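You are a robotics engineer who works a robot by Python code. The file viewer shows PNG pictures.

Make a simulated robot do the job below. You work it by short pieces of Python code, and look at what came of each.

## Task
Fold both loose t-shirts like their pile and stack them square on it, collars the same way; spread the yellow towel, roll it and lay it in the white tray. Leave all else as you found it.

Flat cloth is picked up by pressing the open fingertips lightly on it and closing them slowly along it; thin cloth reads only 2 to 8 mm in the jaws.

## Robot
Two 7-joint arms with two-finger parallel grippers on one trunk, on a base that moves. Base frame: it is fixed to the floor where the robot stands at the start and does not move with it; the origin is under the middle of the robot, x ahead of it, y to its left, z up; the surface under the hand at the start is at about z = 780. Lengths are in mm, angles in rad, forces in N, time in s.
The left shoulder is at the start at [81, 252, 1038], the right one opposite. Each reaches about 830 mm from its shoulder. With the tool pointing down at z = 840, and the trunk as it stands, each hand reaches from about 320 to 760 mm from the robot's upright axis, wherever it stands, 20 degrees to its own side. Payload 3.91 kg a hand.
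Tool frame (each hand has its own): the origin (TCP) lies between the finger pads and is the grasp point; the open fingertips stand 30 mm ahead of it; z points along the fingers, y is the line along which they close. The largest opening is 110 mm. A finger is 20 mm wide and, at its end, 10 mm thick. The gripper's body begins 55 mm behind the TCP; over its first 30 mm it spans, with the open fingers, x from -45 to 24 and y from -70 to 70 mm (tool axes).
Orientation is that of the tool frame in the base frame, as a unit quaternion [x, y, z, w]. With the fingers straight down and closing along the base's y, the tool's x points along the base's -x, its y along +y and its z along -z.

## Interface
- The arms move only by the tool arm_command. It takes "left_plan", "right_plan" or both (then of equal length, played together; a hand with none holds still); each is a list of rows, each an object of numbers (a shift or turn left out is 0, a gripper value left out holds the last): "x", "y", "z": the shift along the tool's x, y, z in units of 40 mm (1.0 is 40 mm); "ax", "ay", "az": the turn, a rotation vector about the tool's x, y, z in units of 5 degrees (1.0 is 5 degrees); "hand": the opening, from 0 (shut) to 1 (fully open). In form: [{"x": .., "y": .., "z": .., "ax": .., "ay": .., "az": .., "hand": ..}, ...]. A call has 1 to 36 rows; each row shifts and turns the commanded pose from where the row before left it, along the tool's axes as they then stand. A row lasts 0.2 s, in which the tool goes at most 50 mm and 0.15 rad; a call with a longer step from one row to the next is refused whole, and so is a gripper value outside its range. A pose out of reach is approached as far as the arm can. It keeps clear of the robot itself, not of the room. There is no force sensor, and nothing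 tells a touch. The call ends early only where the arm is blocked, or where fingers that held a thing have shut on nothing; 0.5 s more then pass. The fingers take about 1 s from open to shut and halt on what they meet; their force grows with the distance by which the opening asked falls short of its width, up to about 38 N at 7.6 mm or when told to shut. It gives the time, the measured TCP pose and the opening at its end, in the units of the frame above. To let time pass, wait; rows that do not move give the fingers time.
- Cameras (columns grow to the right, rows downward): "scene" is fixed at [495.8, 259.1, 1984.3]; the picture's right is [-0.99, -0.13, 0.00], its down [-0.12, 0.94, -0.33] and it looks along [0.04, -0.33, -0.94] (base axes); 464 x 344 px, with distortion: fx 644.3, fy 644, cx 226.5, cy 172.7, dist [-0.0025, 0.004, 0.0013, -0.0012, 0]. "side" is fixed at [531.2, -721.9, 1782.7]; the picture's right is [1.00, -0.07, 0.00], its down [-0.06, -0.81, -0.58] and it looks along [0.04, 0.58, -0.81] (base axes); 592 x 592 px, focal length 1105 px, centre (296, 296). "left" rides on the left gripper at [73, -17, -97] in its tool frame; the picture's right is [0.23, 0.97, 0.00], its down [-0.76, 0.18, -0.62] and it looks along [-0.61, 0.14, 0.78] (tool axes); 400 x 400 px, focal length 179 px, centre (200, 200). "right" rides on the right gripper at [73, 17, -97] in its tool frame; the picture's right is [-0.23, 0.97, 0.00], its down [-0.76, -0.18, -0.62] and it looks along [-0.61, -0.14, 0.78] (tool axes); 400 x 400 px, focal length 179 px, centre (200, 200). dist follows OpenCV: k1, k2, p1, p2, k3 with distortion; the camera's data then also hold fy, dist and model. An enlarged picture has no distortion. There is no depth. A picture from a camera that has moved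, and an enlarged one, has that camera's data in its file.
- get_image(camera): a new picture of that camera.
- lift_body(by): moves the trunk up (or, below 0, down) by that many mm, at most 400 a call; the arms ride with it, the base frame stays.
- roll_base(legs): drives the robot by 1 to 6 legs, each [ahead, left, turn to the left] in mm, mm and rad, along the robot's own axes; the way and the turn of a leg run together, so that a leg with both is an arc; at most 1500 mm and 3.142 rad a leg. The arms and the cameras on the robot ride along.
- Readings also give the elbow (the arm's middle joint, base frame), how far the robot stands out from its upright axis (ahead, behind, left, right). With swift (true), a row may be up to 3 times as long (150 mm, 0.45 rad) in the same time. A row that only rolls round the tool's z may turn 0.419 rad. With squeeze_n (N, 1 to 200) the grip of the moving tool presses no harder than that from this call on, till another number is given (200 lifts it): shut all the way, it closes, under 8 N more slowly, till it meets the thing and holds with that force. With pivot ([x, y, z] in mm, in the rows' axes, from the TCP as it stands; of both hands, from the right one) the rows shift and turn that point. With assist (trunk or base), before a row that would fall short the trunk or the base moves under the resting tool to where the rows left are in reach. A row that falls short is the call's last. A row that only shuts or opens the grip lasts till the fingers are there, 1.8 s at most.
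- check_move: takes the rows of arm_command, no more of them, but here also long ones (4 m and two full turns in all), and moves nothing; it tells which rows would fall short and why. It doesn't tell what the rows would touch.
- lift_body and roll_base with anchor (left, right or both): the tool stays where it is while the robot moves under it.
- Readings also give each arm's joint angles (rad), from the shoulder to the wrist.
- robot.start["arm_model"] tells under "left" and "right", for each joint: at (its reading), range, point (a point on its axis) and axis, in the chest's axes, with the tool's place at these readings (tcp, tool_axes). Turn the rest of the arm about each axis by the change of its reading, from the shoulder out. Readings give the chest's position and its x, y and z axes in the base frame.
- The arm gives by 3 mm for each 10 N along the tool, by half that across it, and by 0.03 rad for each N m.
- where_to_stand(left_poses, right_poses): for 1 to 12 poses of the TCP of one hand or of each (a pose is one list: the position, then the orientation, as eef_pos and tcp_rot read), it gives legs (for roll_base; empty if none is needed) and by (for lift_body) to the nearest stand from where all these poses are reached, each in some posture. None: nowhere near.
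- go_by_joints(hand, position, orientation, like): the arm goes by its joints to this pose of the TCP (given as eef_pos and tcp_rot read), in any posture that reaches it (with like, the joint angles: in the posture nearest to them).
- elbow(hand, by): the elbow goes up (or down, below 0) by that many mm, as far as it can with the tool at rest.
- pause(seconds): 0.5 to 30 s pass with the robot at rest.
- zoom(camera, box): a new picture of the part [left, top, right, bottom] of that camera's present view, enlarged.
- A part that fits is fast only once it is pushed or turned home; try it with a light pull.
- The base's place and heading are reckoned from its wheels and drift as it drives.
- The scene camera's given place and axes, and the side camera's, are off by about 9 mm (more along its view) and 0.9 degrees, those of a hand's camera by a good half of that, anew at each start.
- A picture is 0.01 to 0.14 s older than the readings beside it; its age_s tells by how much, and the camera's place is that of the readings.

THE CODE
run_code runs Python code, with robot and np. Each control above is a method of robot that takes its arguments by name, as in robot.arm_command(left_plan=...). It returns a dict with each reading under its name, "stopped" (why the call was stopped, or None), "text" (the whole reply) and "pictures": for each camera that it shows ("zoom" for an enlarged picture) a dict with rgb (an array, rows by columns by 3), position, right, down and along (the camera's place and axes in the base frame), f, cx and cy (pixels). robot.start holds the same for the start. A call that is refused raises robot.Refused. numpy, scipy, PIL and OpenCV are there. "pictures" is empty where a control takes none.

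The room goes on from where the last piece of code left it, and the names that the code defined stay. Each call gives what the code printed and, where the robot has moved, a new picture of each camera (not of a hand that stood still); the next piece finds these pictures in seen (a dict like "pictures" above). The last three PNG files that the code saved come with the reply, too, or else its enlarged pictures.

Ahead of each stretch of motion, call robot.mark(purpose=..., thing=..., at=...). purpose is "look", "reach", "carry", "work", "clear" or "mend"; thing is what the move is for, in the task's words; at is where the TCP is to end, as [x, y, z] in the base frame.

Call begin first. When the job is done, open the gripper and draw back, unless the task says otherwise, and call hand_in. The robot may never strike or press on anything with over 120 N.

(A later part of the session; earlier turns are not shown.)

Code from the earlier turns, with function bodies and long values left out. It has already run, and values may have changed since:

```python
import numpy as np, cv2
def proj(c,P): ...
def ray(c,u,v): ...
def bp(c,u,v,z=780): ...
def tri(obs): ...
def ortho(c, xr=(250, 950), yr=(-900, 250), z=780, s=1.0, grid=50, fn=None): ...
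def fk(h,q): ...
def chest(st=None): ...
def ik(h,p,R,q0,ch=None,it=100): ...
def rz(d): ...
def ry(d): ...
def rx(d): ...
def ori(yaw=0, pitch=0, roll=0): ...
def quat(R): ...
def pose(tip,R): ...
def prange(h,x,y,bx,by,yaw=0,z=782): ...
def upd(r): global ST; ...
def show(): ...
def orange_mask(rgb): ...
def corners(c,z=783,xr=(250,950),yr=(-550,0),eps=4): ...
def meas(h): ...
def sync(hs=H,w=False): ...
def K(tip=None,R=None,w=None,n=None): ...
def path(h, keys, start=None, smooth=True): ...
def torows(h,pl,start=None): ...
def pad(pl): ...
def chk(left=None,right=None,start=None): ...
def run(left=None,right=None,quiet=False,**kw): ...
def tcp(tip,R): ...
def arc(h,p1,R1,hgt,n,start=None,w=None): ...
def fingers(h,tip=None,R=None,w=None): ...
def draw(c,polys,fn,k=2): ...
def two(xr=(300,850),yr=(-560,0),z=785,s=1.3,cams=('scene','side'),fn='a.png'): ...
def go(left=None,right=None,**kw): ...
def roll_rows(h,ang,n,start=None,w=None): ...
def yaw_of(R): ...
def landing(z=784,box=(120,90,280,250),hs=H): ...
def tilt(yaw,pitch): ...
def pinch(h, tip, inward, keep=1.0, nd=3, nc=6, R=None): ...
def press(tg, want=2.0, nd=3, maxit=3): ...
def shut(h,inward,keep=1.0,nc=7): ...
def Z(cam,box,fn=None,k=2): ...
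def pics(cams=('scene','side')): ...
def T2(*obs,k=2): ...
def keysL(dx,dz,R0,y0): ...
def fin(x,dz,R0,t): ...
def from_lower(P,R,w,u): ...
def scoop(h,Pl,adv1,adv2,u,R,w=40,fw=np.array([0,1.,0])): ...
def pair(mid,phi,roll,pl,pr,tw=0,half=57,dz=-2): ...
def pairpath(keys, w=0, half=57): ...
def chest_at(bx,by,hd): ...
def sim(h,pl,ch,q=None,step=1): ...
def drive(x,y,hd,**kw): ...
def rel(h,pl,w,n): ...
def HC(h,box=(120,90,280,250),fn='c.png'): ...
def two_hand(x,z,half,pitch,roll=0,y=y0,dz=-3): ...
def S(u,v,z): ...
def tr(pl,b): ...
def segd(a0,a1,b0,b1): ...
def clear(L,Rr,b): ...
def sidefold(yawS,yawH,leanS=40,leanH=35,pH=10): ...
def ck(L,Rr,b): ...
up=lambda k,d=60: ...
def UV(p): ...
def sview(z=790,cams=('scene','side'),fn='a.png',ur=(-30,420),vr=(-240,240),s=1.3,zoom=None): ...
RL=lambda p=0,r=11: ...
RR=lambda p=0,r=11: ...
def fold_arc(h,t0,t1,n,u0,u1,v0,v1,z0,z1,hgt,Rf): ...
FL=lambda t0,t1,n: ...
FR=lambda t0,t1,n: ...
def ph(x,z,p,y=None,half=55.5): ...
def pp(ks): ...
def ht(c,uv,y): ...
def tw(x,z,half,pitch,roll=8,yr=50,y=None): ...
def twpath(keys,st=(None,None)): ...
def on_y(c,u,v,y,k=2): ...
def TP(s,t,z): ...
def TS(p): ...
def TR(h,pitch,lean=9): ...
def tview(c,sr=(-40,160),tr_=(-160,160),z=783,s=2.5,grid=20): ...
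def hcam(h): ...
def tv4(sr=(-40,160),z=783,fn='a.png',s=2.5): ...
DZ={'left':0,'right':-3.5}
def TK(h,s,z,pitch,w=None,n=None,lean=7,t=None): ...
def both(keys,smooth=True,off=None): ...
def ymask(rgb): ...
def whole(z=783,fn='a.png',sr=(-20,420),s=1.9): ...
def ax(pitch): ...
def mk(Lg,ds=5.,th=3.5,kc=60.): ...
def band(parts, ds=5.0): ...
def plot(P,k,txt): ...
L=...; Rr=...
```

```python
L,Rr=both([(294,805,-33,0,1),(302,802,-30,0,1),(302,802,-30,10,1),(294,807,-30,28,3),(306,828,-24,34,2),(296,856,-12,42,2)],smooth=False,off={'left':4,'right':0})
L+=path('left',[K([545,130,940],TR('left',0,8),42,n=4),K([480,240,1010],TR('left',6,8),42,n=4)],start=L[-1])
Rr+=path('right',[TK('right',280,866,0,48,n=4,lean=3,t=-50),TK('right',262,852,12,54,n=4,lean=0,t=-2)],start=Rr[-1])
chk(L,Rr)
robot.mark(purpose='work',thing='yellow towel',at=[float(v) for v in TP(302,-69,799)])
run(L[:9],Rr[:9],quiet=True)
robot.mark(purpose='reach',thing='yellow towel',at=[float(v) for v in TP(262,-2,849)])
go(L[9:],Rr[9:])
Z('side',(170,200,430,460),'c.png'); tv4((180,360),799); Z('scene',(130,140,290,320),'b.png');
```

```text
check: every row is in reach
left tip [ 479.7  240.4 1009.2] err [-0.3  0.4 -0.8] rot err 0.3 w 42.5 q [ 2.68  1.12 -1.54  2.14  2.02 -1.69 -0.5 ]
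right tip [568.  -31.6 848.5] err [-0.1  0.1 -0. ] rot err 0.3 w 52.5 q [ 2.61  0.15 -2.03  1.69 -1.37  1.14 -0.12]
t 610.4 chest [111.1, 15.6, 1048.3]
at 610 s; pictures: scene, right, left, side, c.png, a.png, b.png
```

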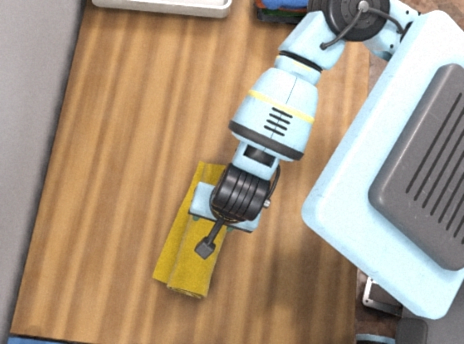

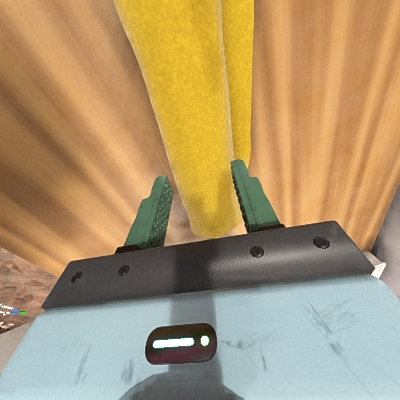

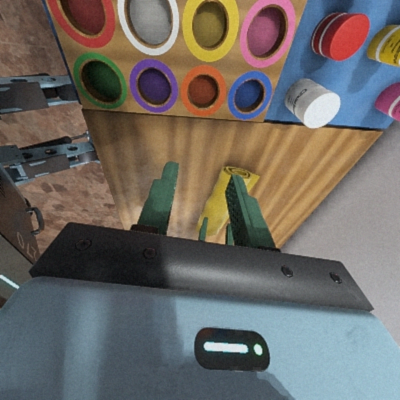

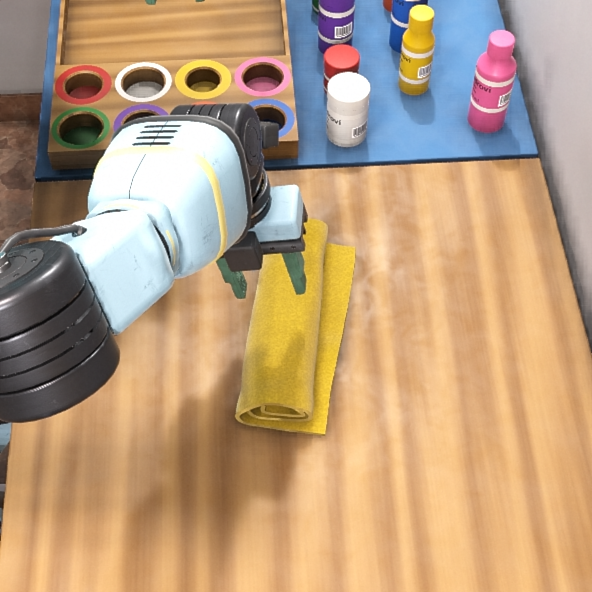

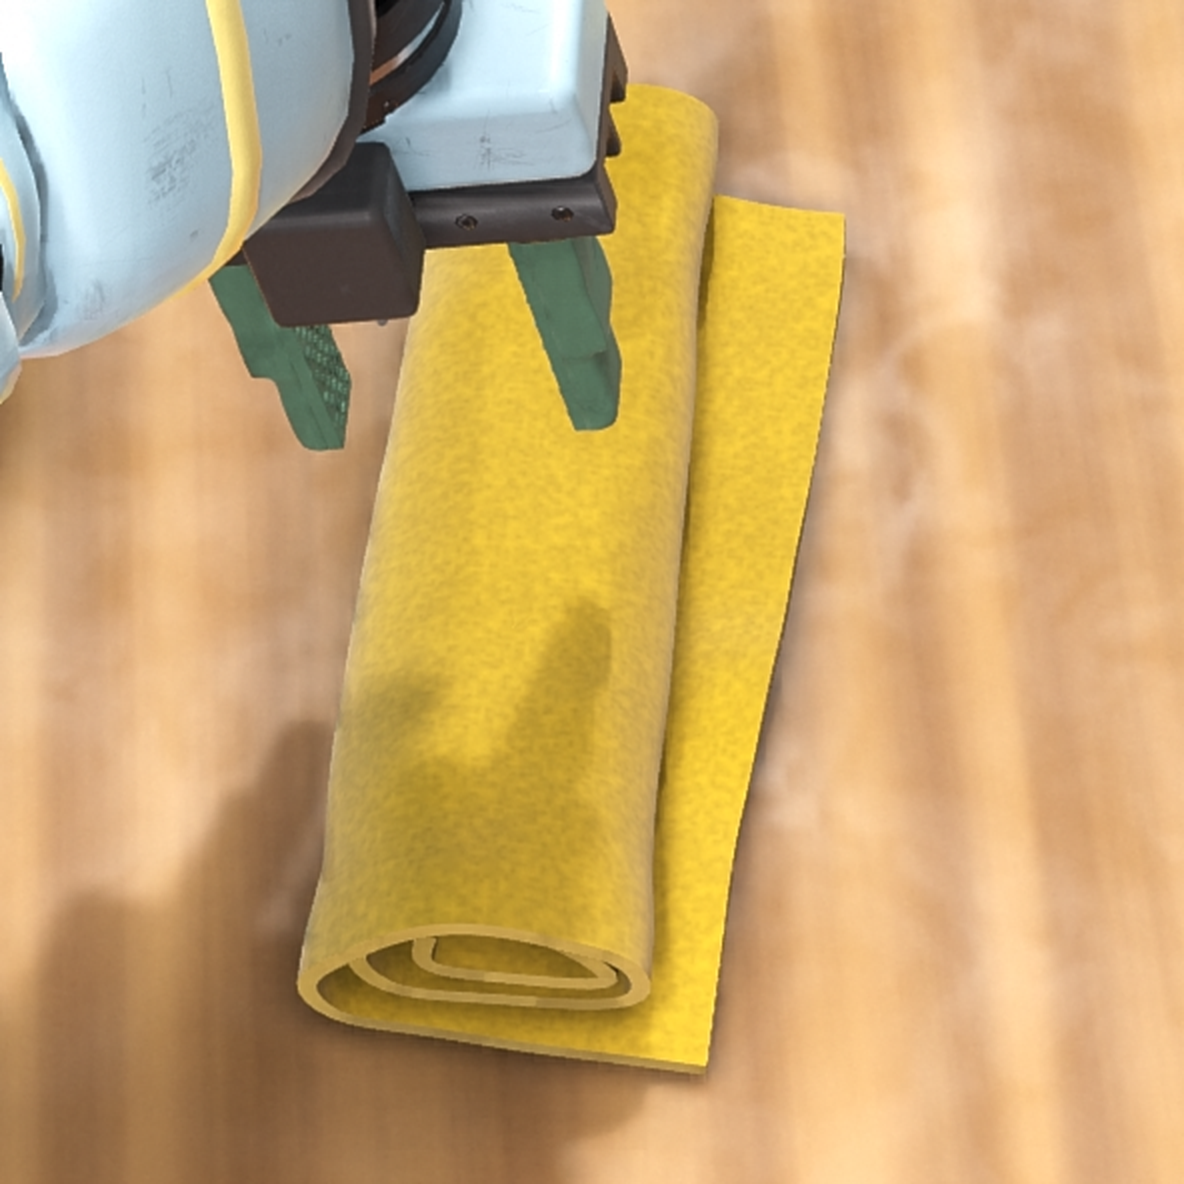

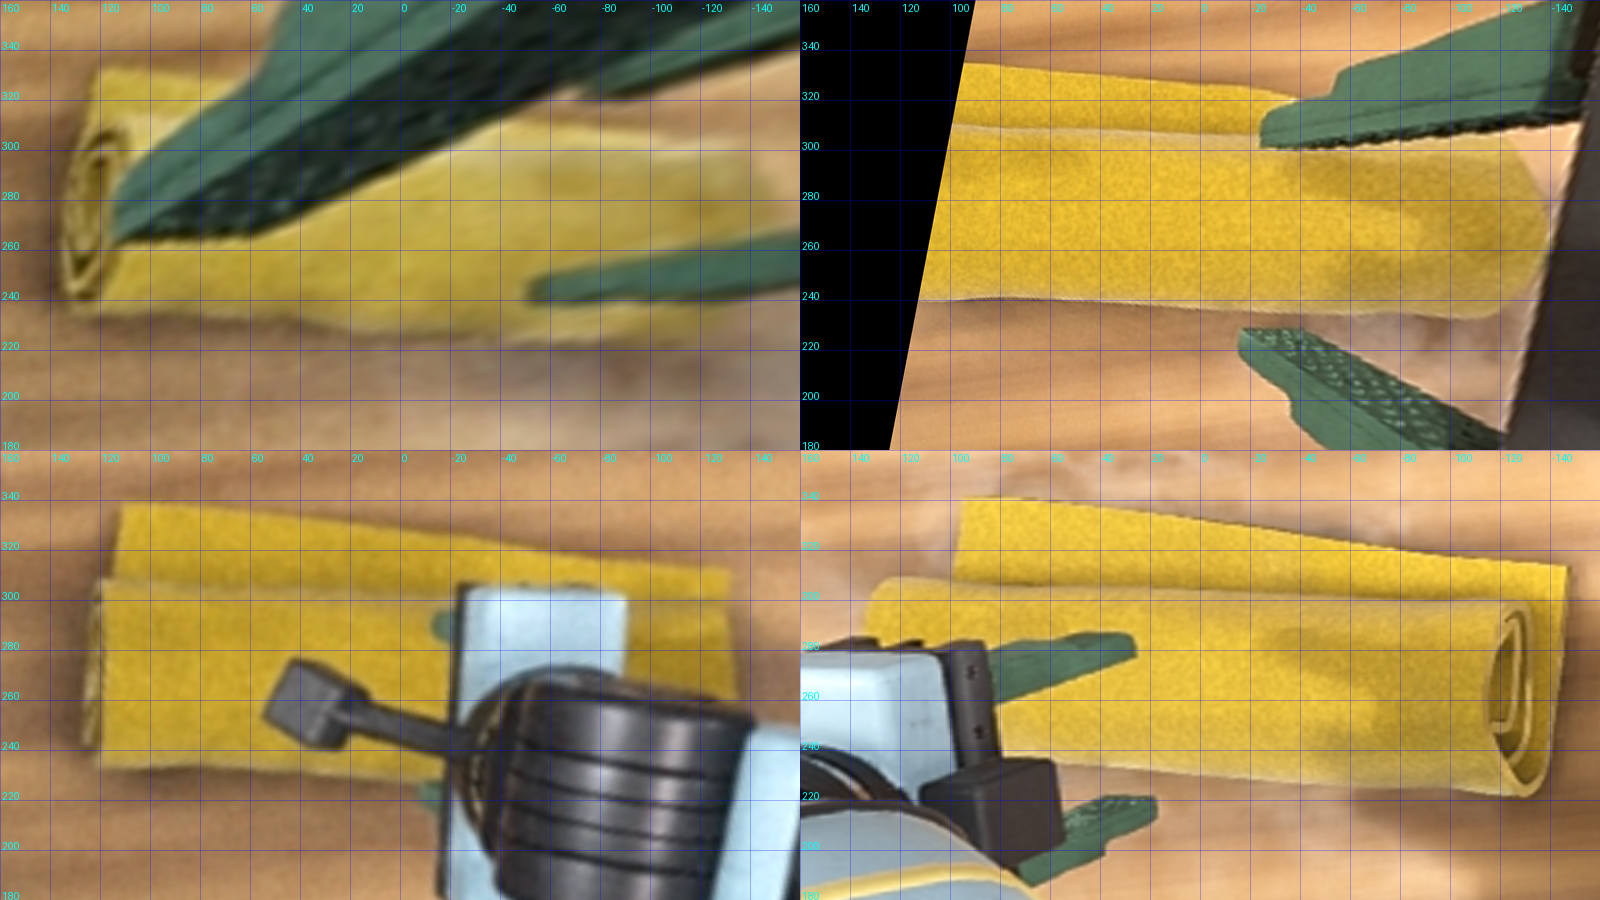

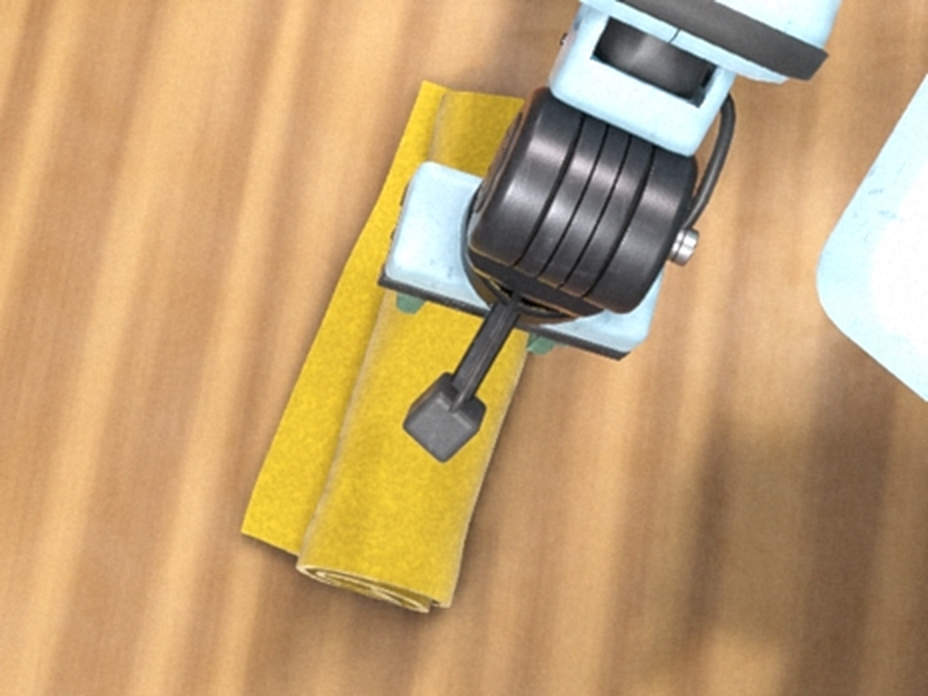

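```python
P0=TP(270,-2,0); FT=-8.8; OT=P0-rz(FT)@np.array([270.,0,0]); FW=rz(FT)@[1,0,0]
TT={'left':69,'right':0}
Rr=path('right',[TK('right',261.5,798,12,58,n=4,lean=0),TK('right',249,798.5,12,0,n=8,lean=0),K(n=1)],smooth=False)
robot.mark(purpose='reach',thing='yellow towel',at=[float(v) for v in TP(249,0,795)])
go(right=Rr)
Z('side',(170,200,430,460),'c.png'); Z('scene',(130,140,290,320),'b.png'); HC('right',(100,30,300,250),'a.png');
```

```text
right tip [556.6 -29.5 796.3] err [ 1.2 -0.1  1.3] rot err 0.4 w 11.8 q [ 2.54  0.12 -2.09  1.73 -1.48  1.07  0.02]
t 613.2 chest [110.9, 15.7, 1048.3]
at 613 s; pictures: scene, right, side, c.png, b.png, a.png
```

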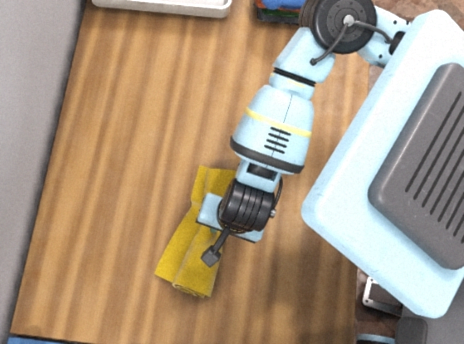

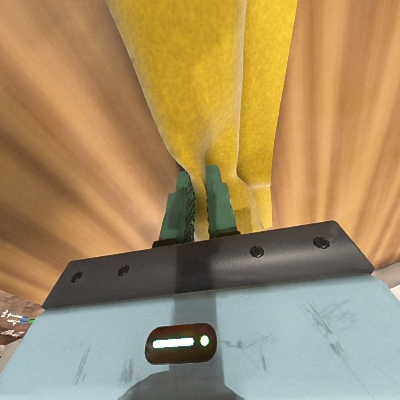

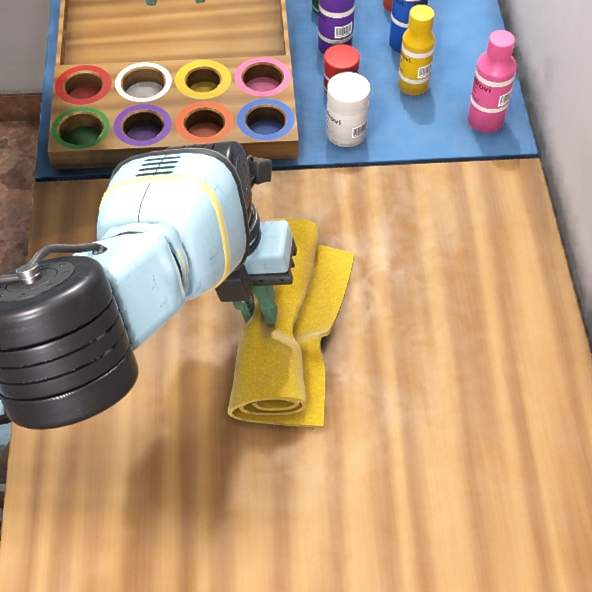

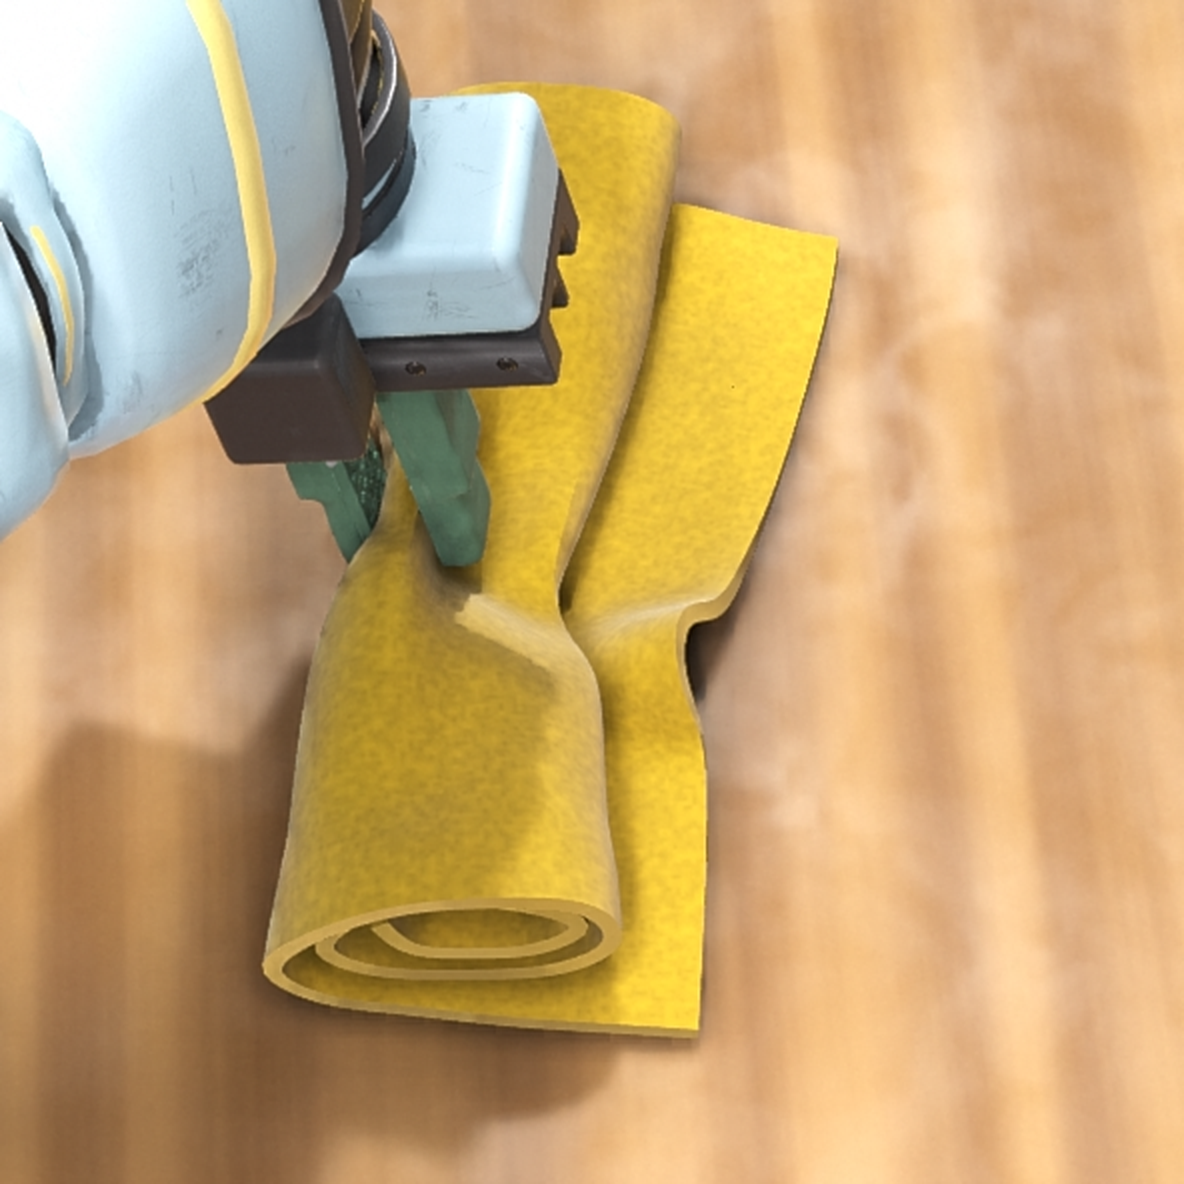

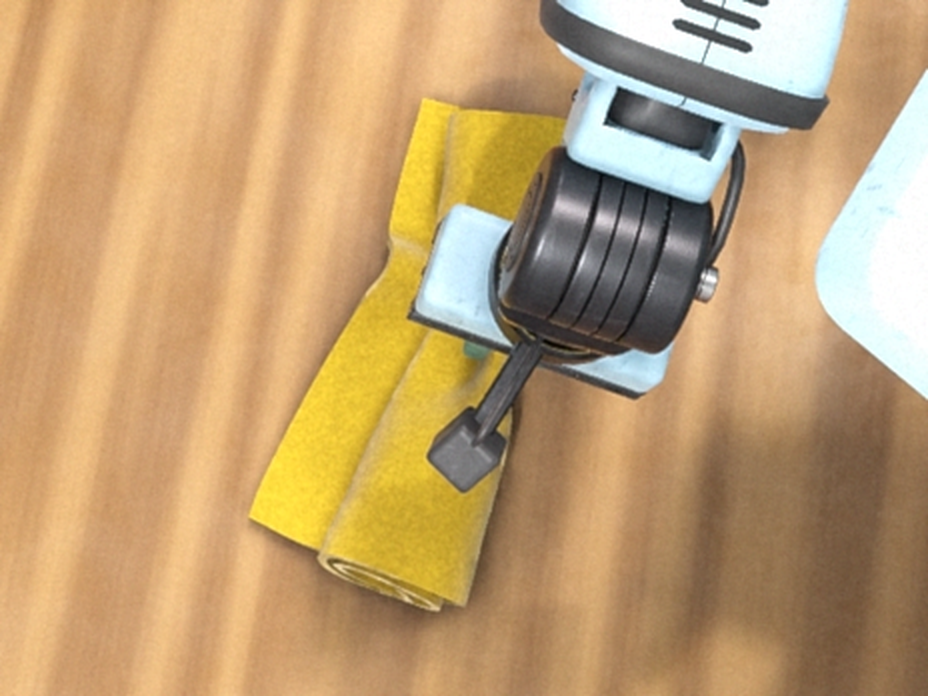

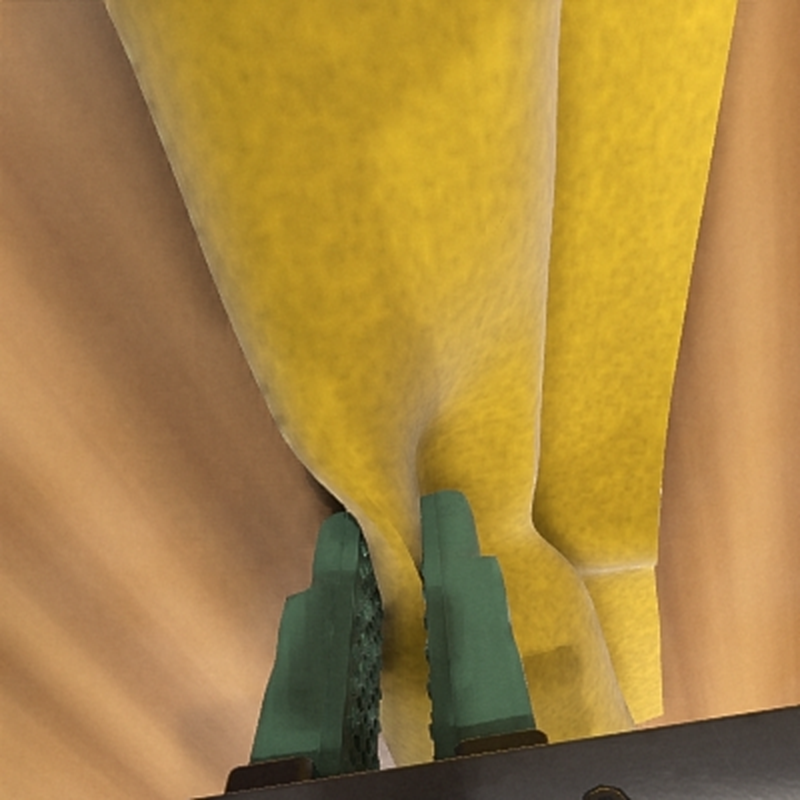

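```python
Rr=path('right',[TK('right',253,812,8,0,n=2,lean=0),TK('right',270,834,3,0,n=2,lean=0),TK('right',282,866,0,0,n=3,lean=0)])
robot.mark(purpose='carry',thing='yellow towel',at=[727,-584,815])
go(right=Rr)
Z('side',(170,180,430,440),'c.png'); Z('scene',(130,140,290,320),'b.png'); Z('left',(170,130,290,250),'a.png');
```

```text
right tip [587.5 -35.3 862.9] err [-0.4 -0.9  0.4] rot err 0.2 w 11.5 q [ 2.52  0.13 -1.95  1.4  -1.16  1.33 -0.36]
t 615.1 chest [110.8, 15.6, 1049.2]
at 615 s; pictures: scene, right, side, c.png, b.png, a.png
```

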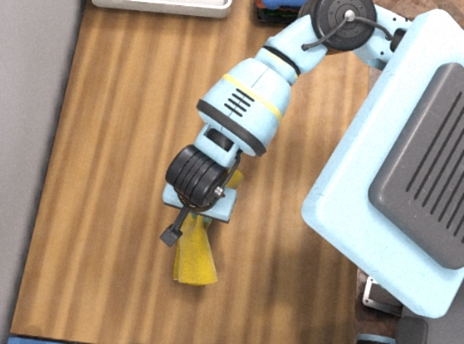

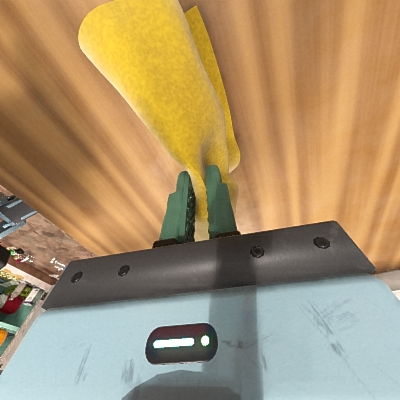

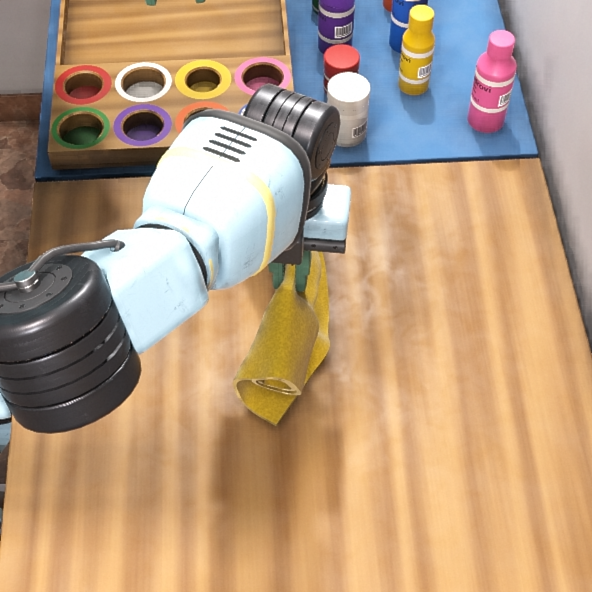

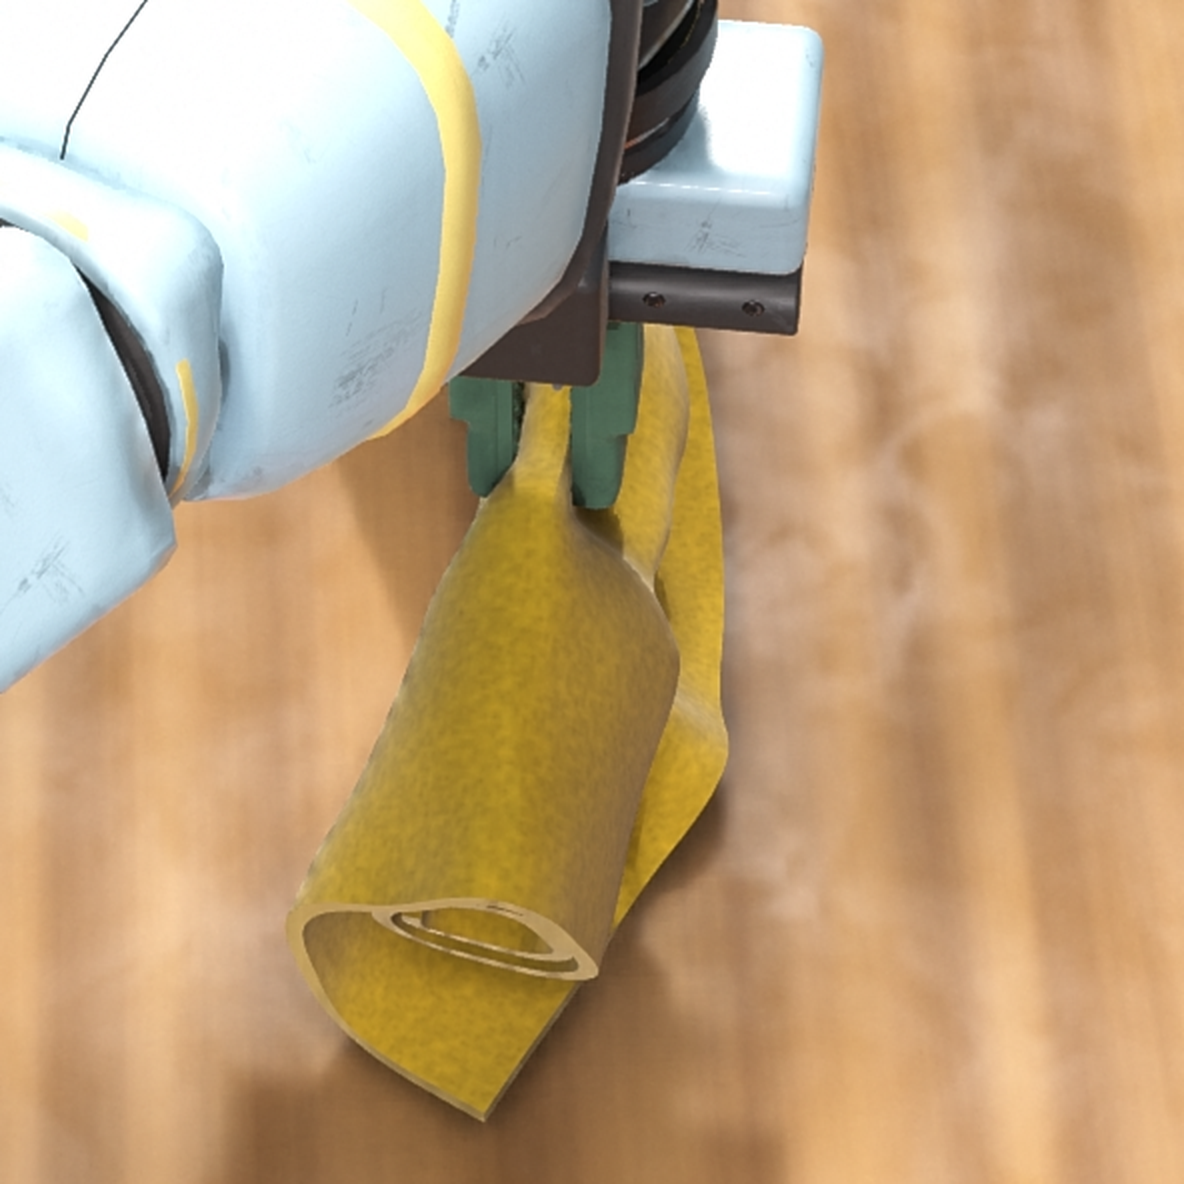

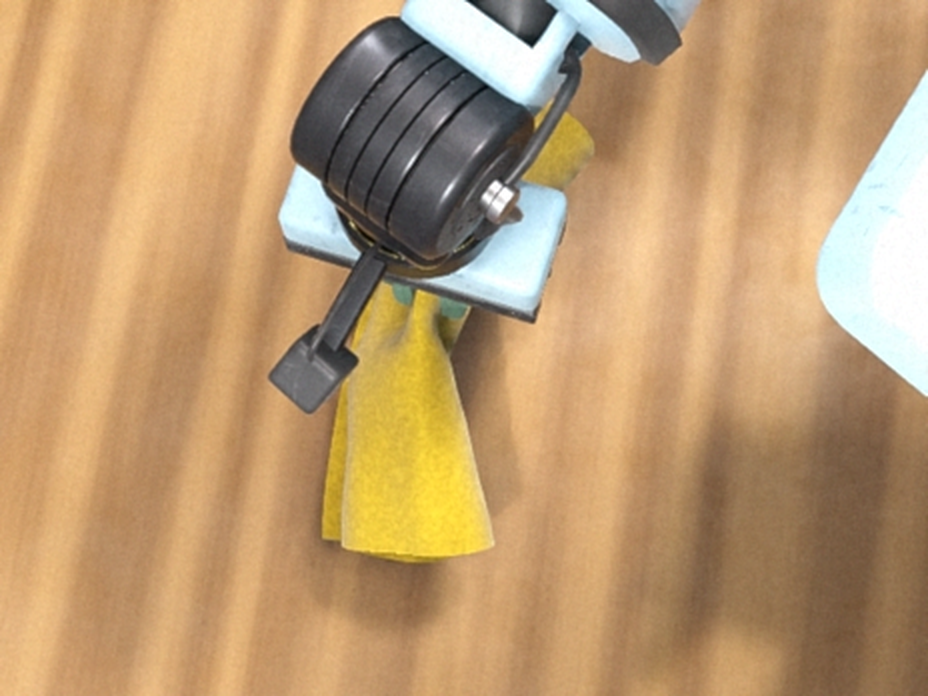

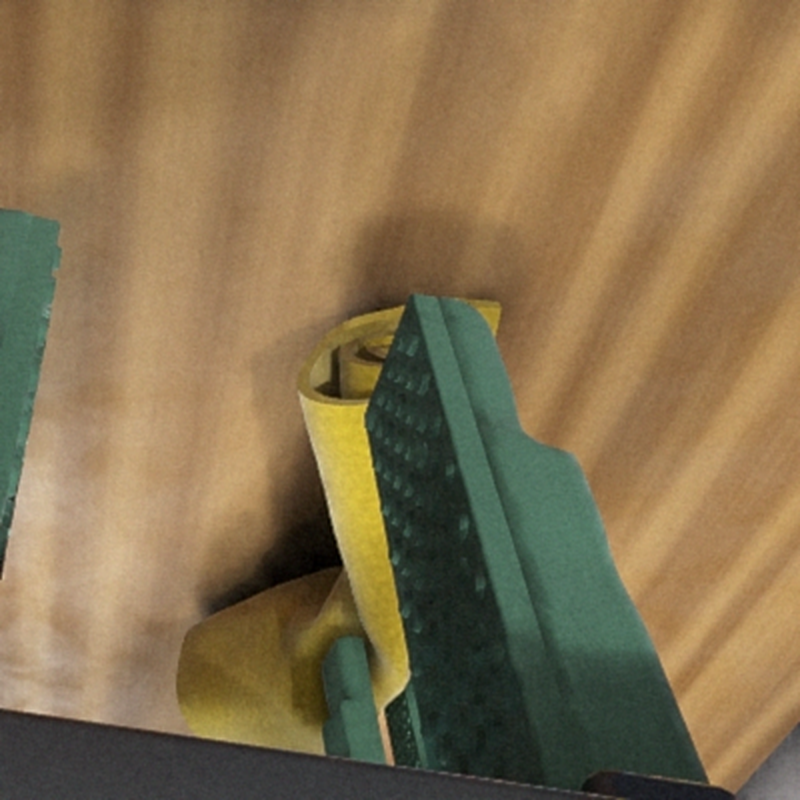

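```python
Rr=path('right',[TK('right',268,834,3,0,n=3,lean=0),TK('right',250,812,10,0,n=2,lean=0),TK('right',244,801,14,0,n=2,lean=0)])
Rr+=path('right',[K(w=12,n=1),TK('right',256,804,14,54,n=5,lean=0),TK('right',256,838,12,54,n=2,lean=0),TK('right',256,852,12,54,n=3,lean=7,t=-69)],start=Rr[-1],smooth=False)
robot.mark(purpose='mend',thing='yellow towel',at=[float(v) for v in TP(244,0,798)])
go(right=Rr)
Z('side',(170,200,430,460),'c.png'); Z('scene',(130,140,290,320),'b.png'); tv4((180,360),799)
```

```text
right tip [552.1 -99.2 848.6] err [ 0.4 -0.6  0.1] rot err 0.4 w 53.6 q [ 2.62  0.44 -2.05  1.92 -1.45  1.03 -0.12]
t 619.9 chest [111.1, 15.4, 1048.7]
at 620 s; pictures: scene, right, side, c.png, b.png, a.png
```

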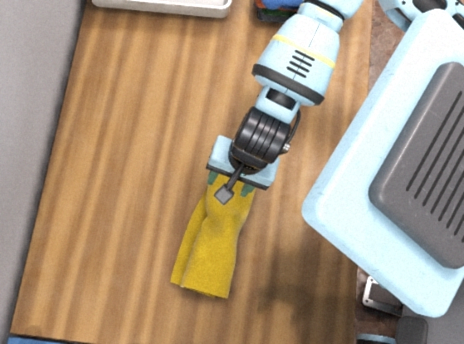

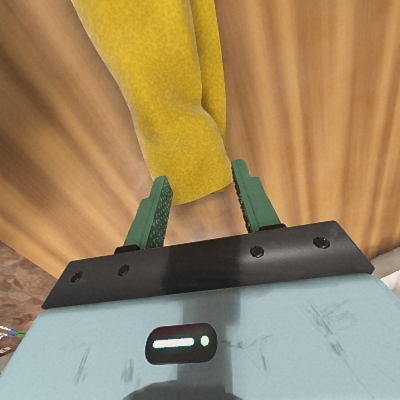

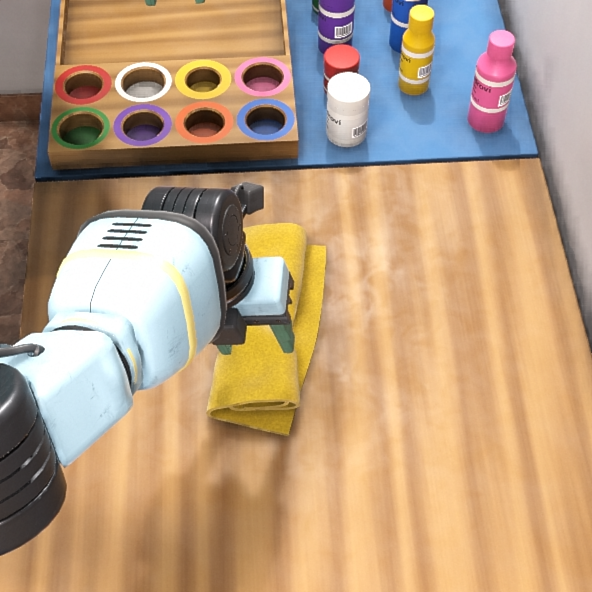

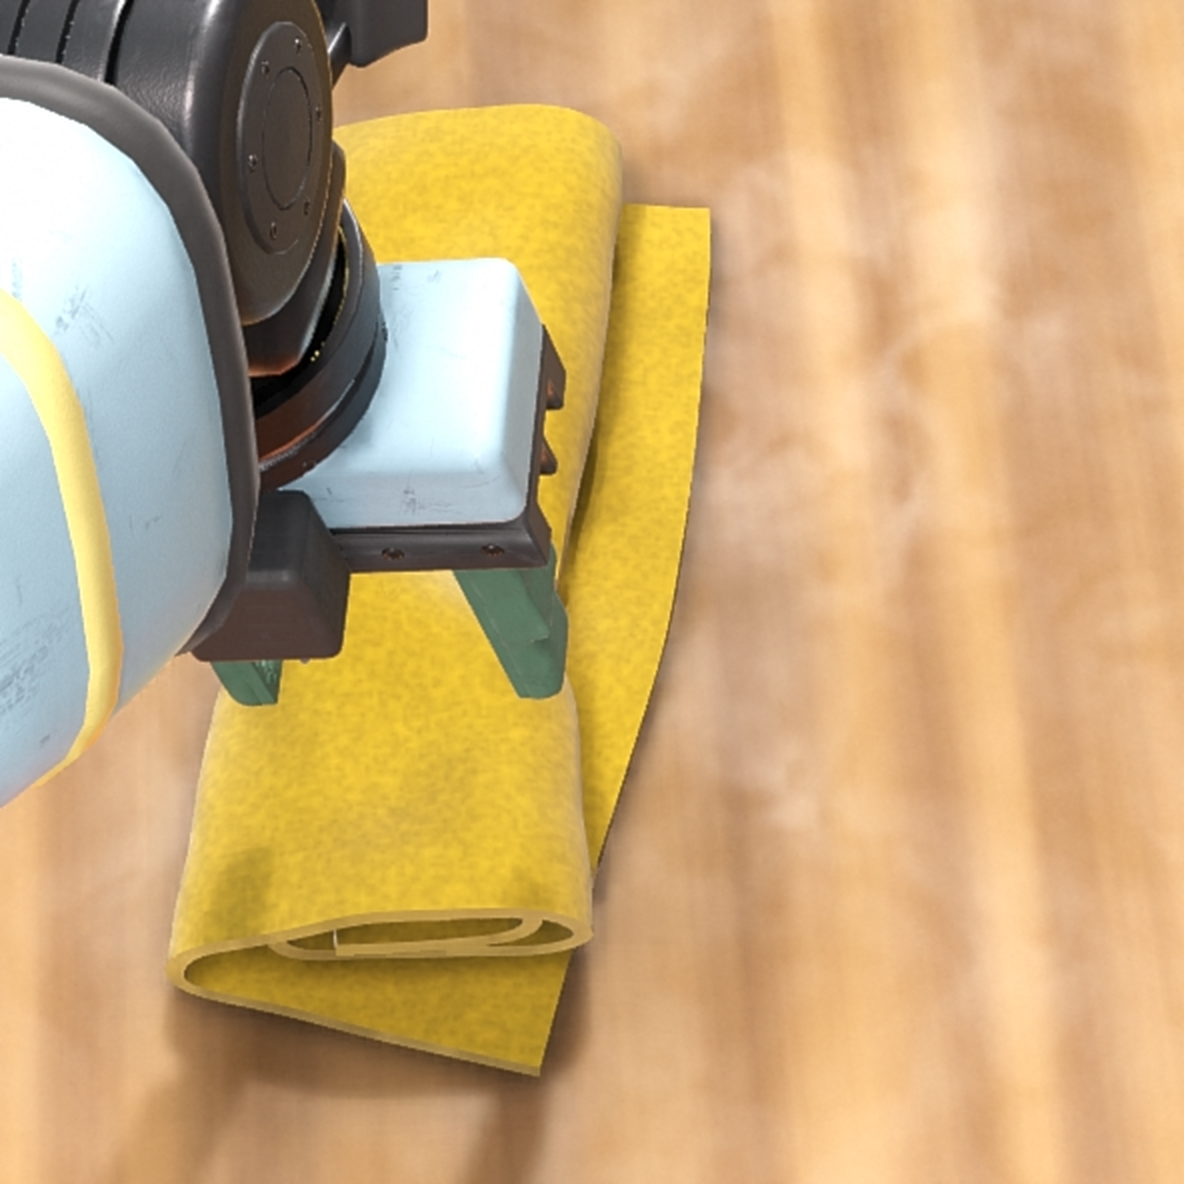

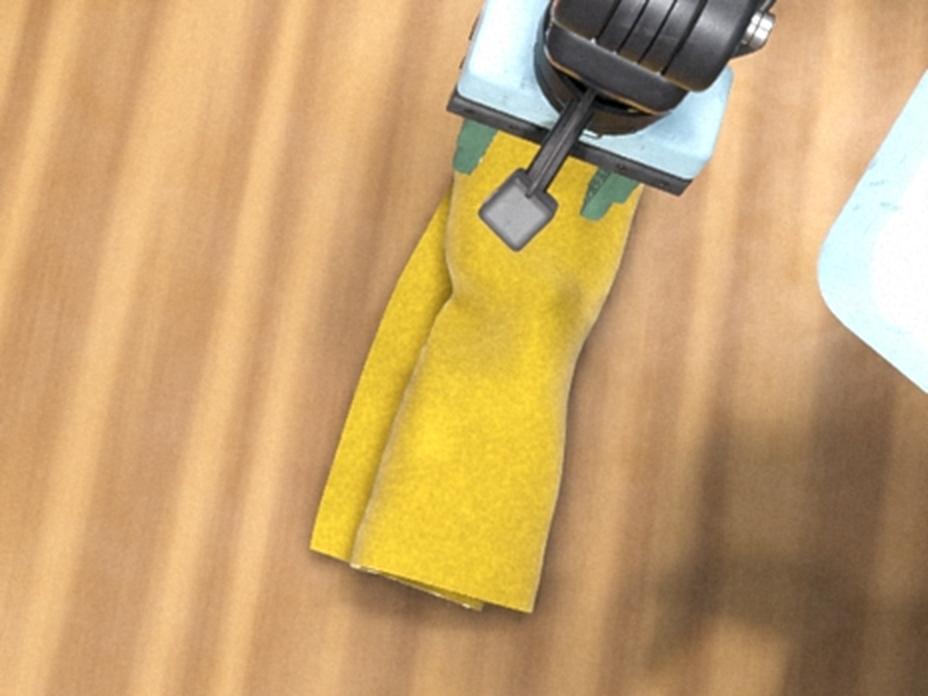

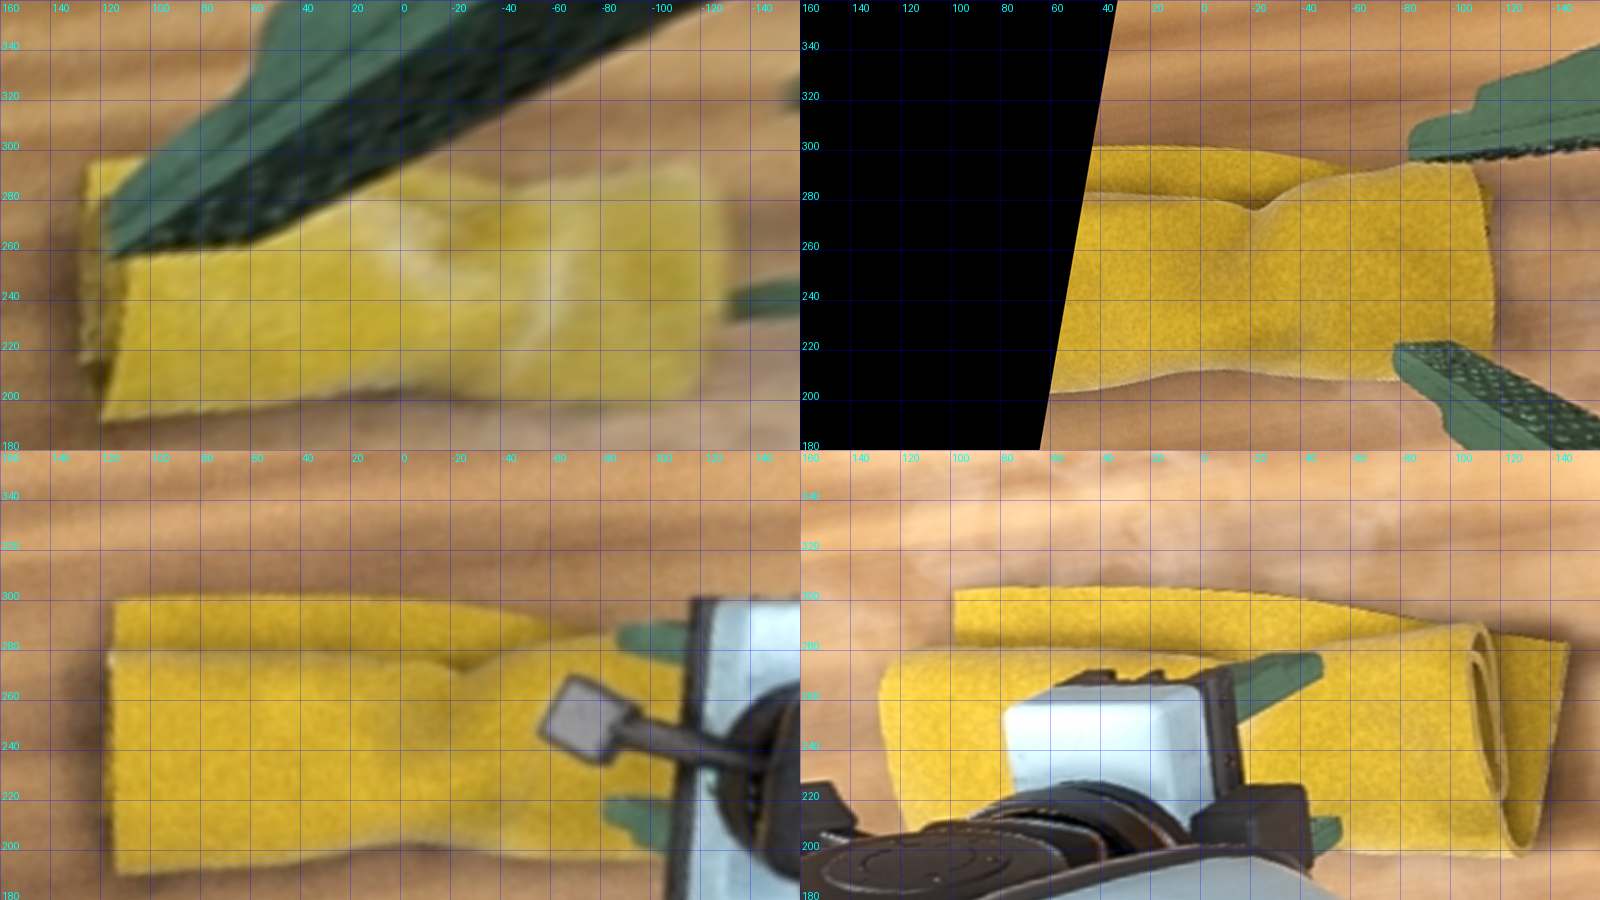

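```python
TT={'left':68,'right':-70}
L=path('left',[K([545,130,930],TR('left',6,8),46,n=4),TK('left',246,850,6,50,n=4)])
Rr=path('right',[K(n=4),TK('right',251,850,6,50,n=4)])
robot.mark(purpose='mend',thing='yellow towel',at=[float(v) for v in TP(246,68,850)])
go(L,Rr)
for h,fn in (('left','b.png'),('right','c.png')):
    c=HC(h,(100,40,300,240)); p=meas(h)[0]
    draw(c,[(f,'cyan') for f in fingers(h)]+[(f,'red') for f in fingers(h,[p[0],p[1],805+DZ[h]])],fn)
tv4((180,360),801)
```

```text
left tip [562.7  38.9 849.4] err [-0.   0.7 -0.6] rot err 0.3 w 48.5 q [ 2.35  0.49 -1.71  1.82  1.66 -1.34 -0.31]
right tip [546.6 -99.  847.2] err [ 0.  -0.1  0.7] rot err 0.3 w 50.7 q [ 2.59  0.44 -2.02  1.85 -1.33  1.09 -0.22]
t 622.1 chest [110.7, 15.8, 1048.5]
at 622 s; pictures: scene, right, left, side, b.png, c.png, a.png
```

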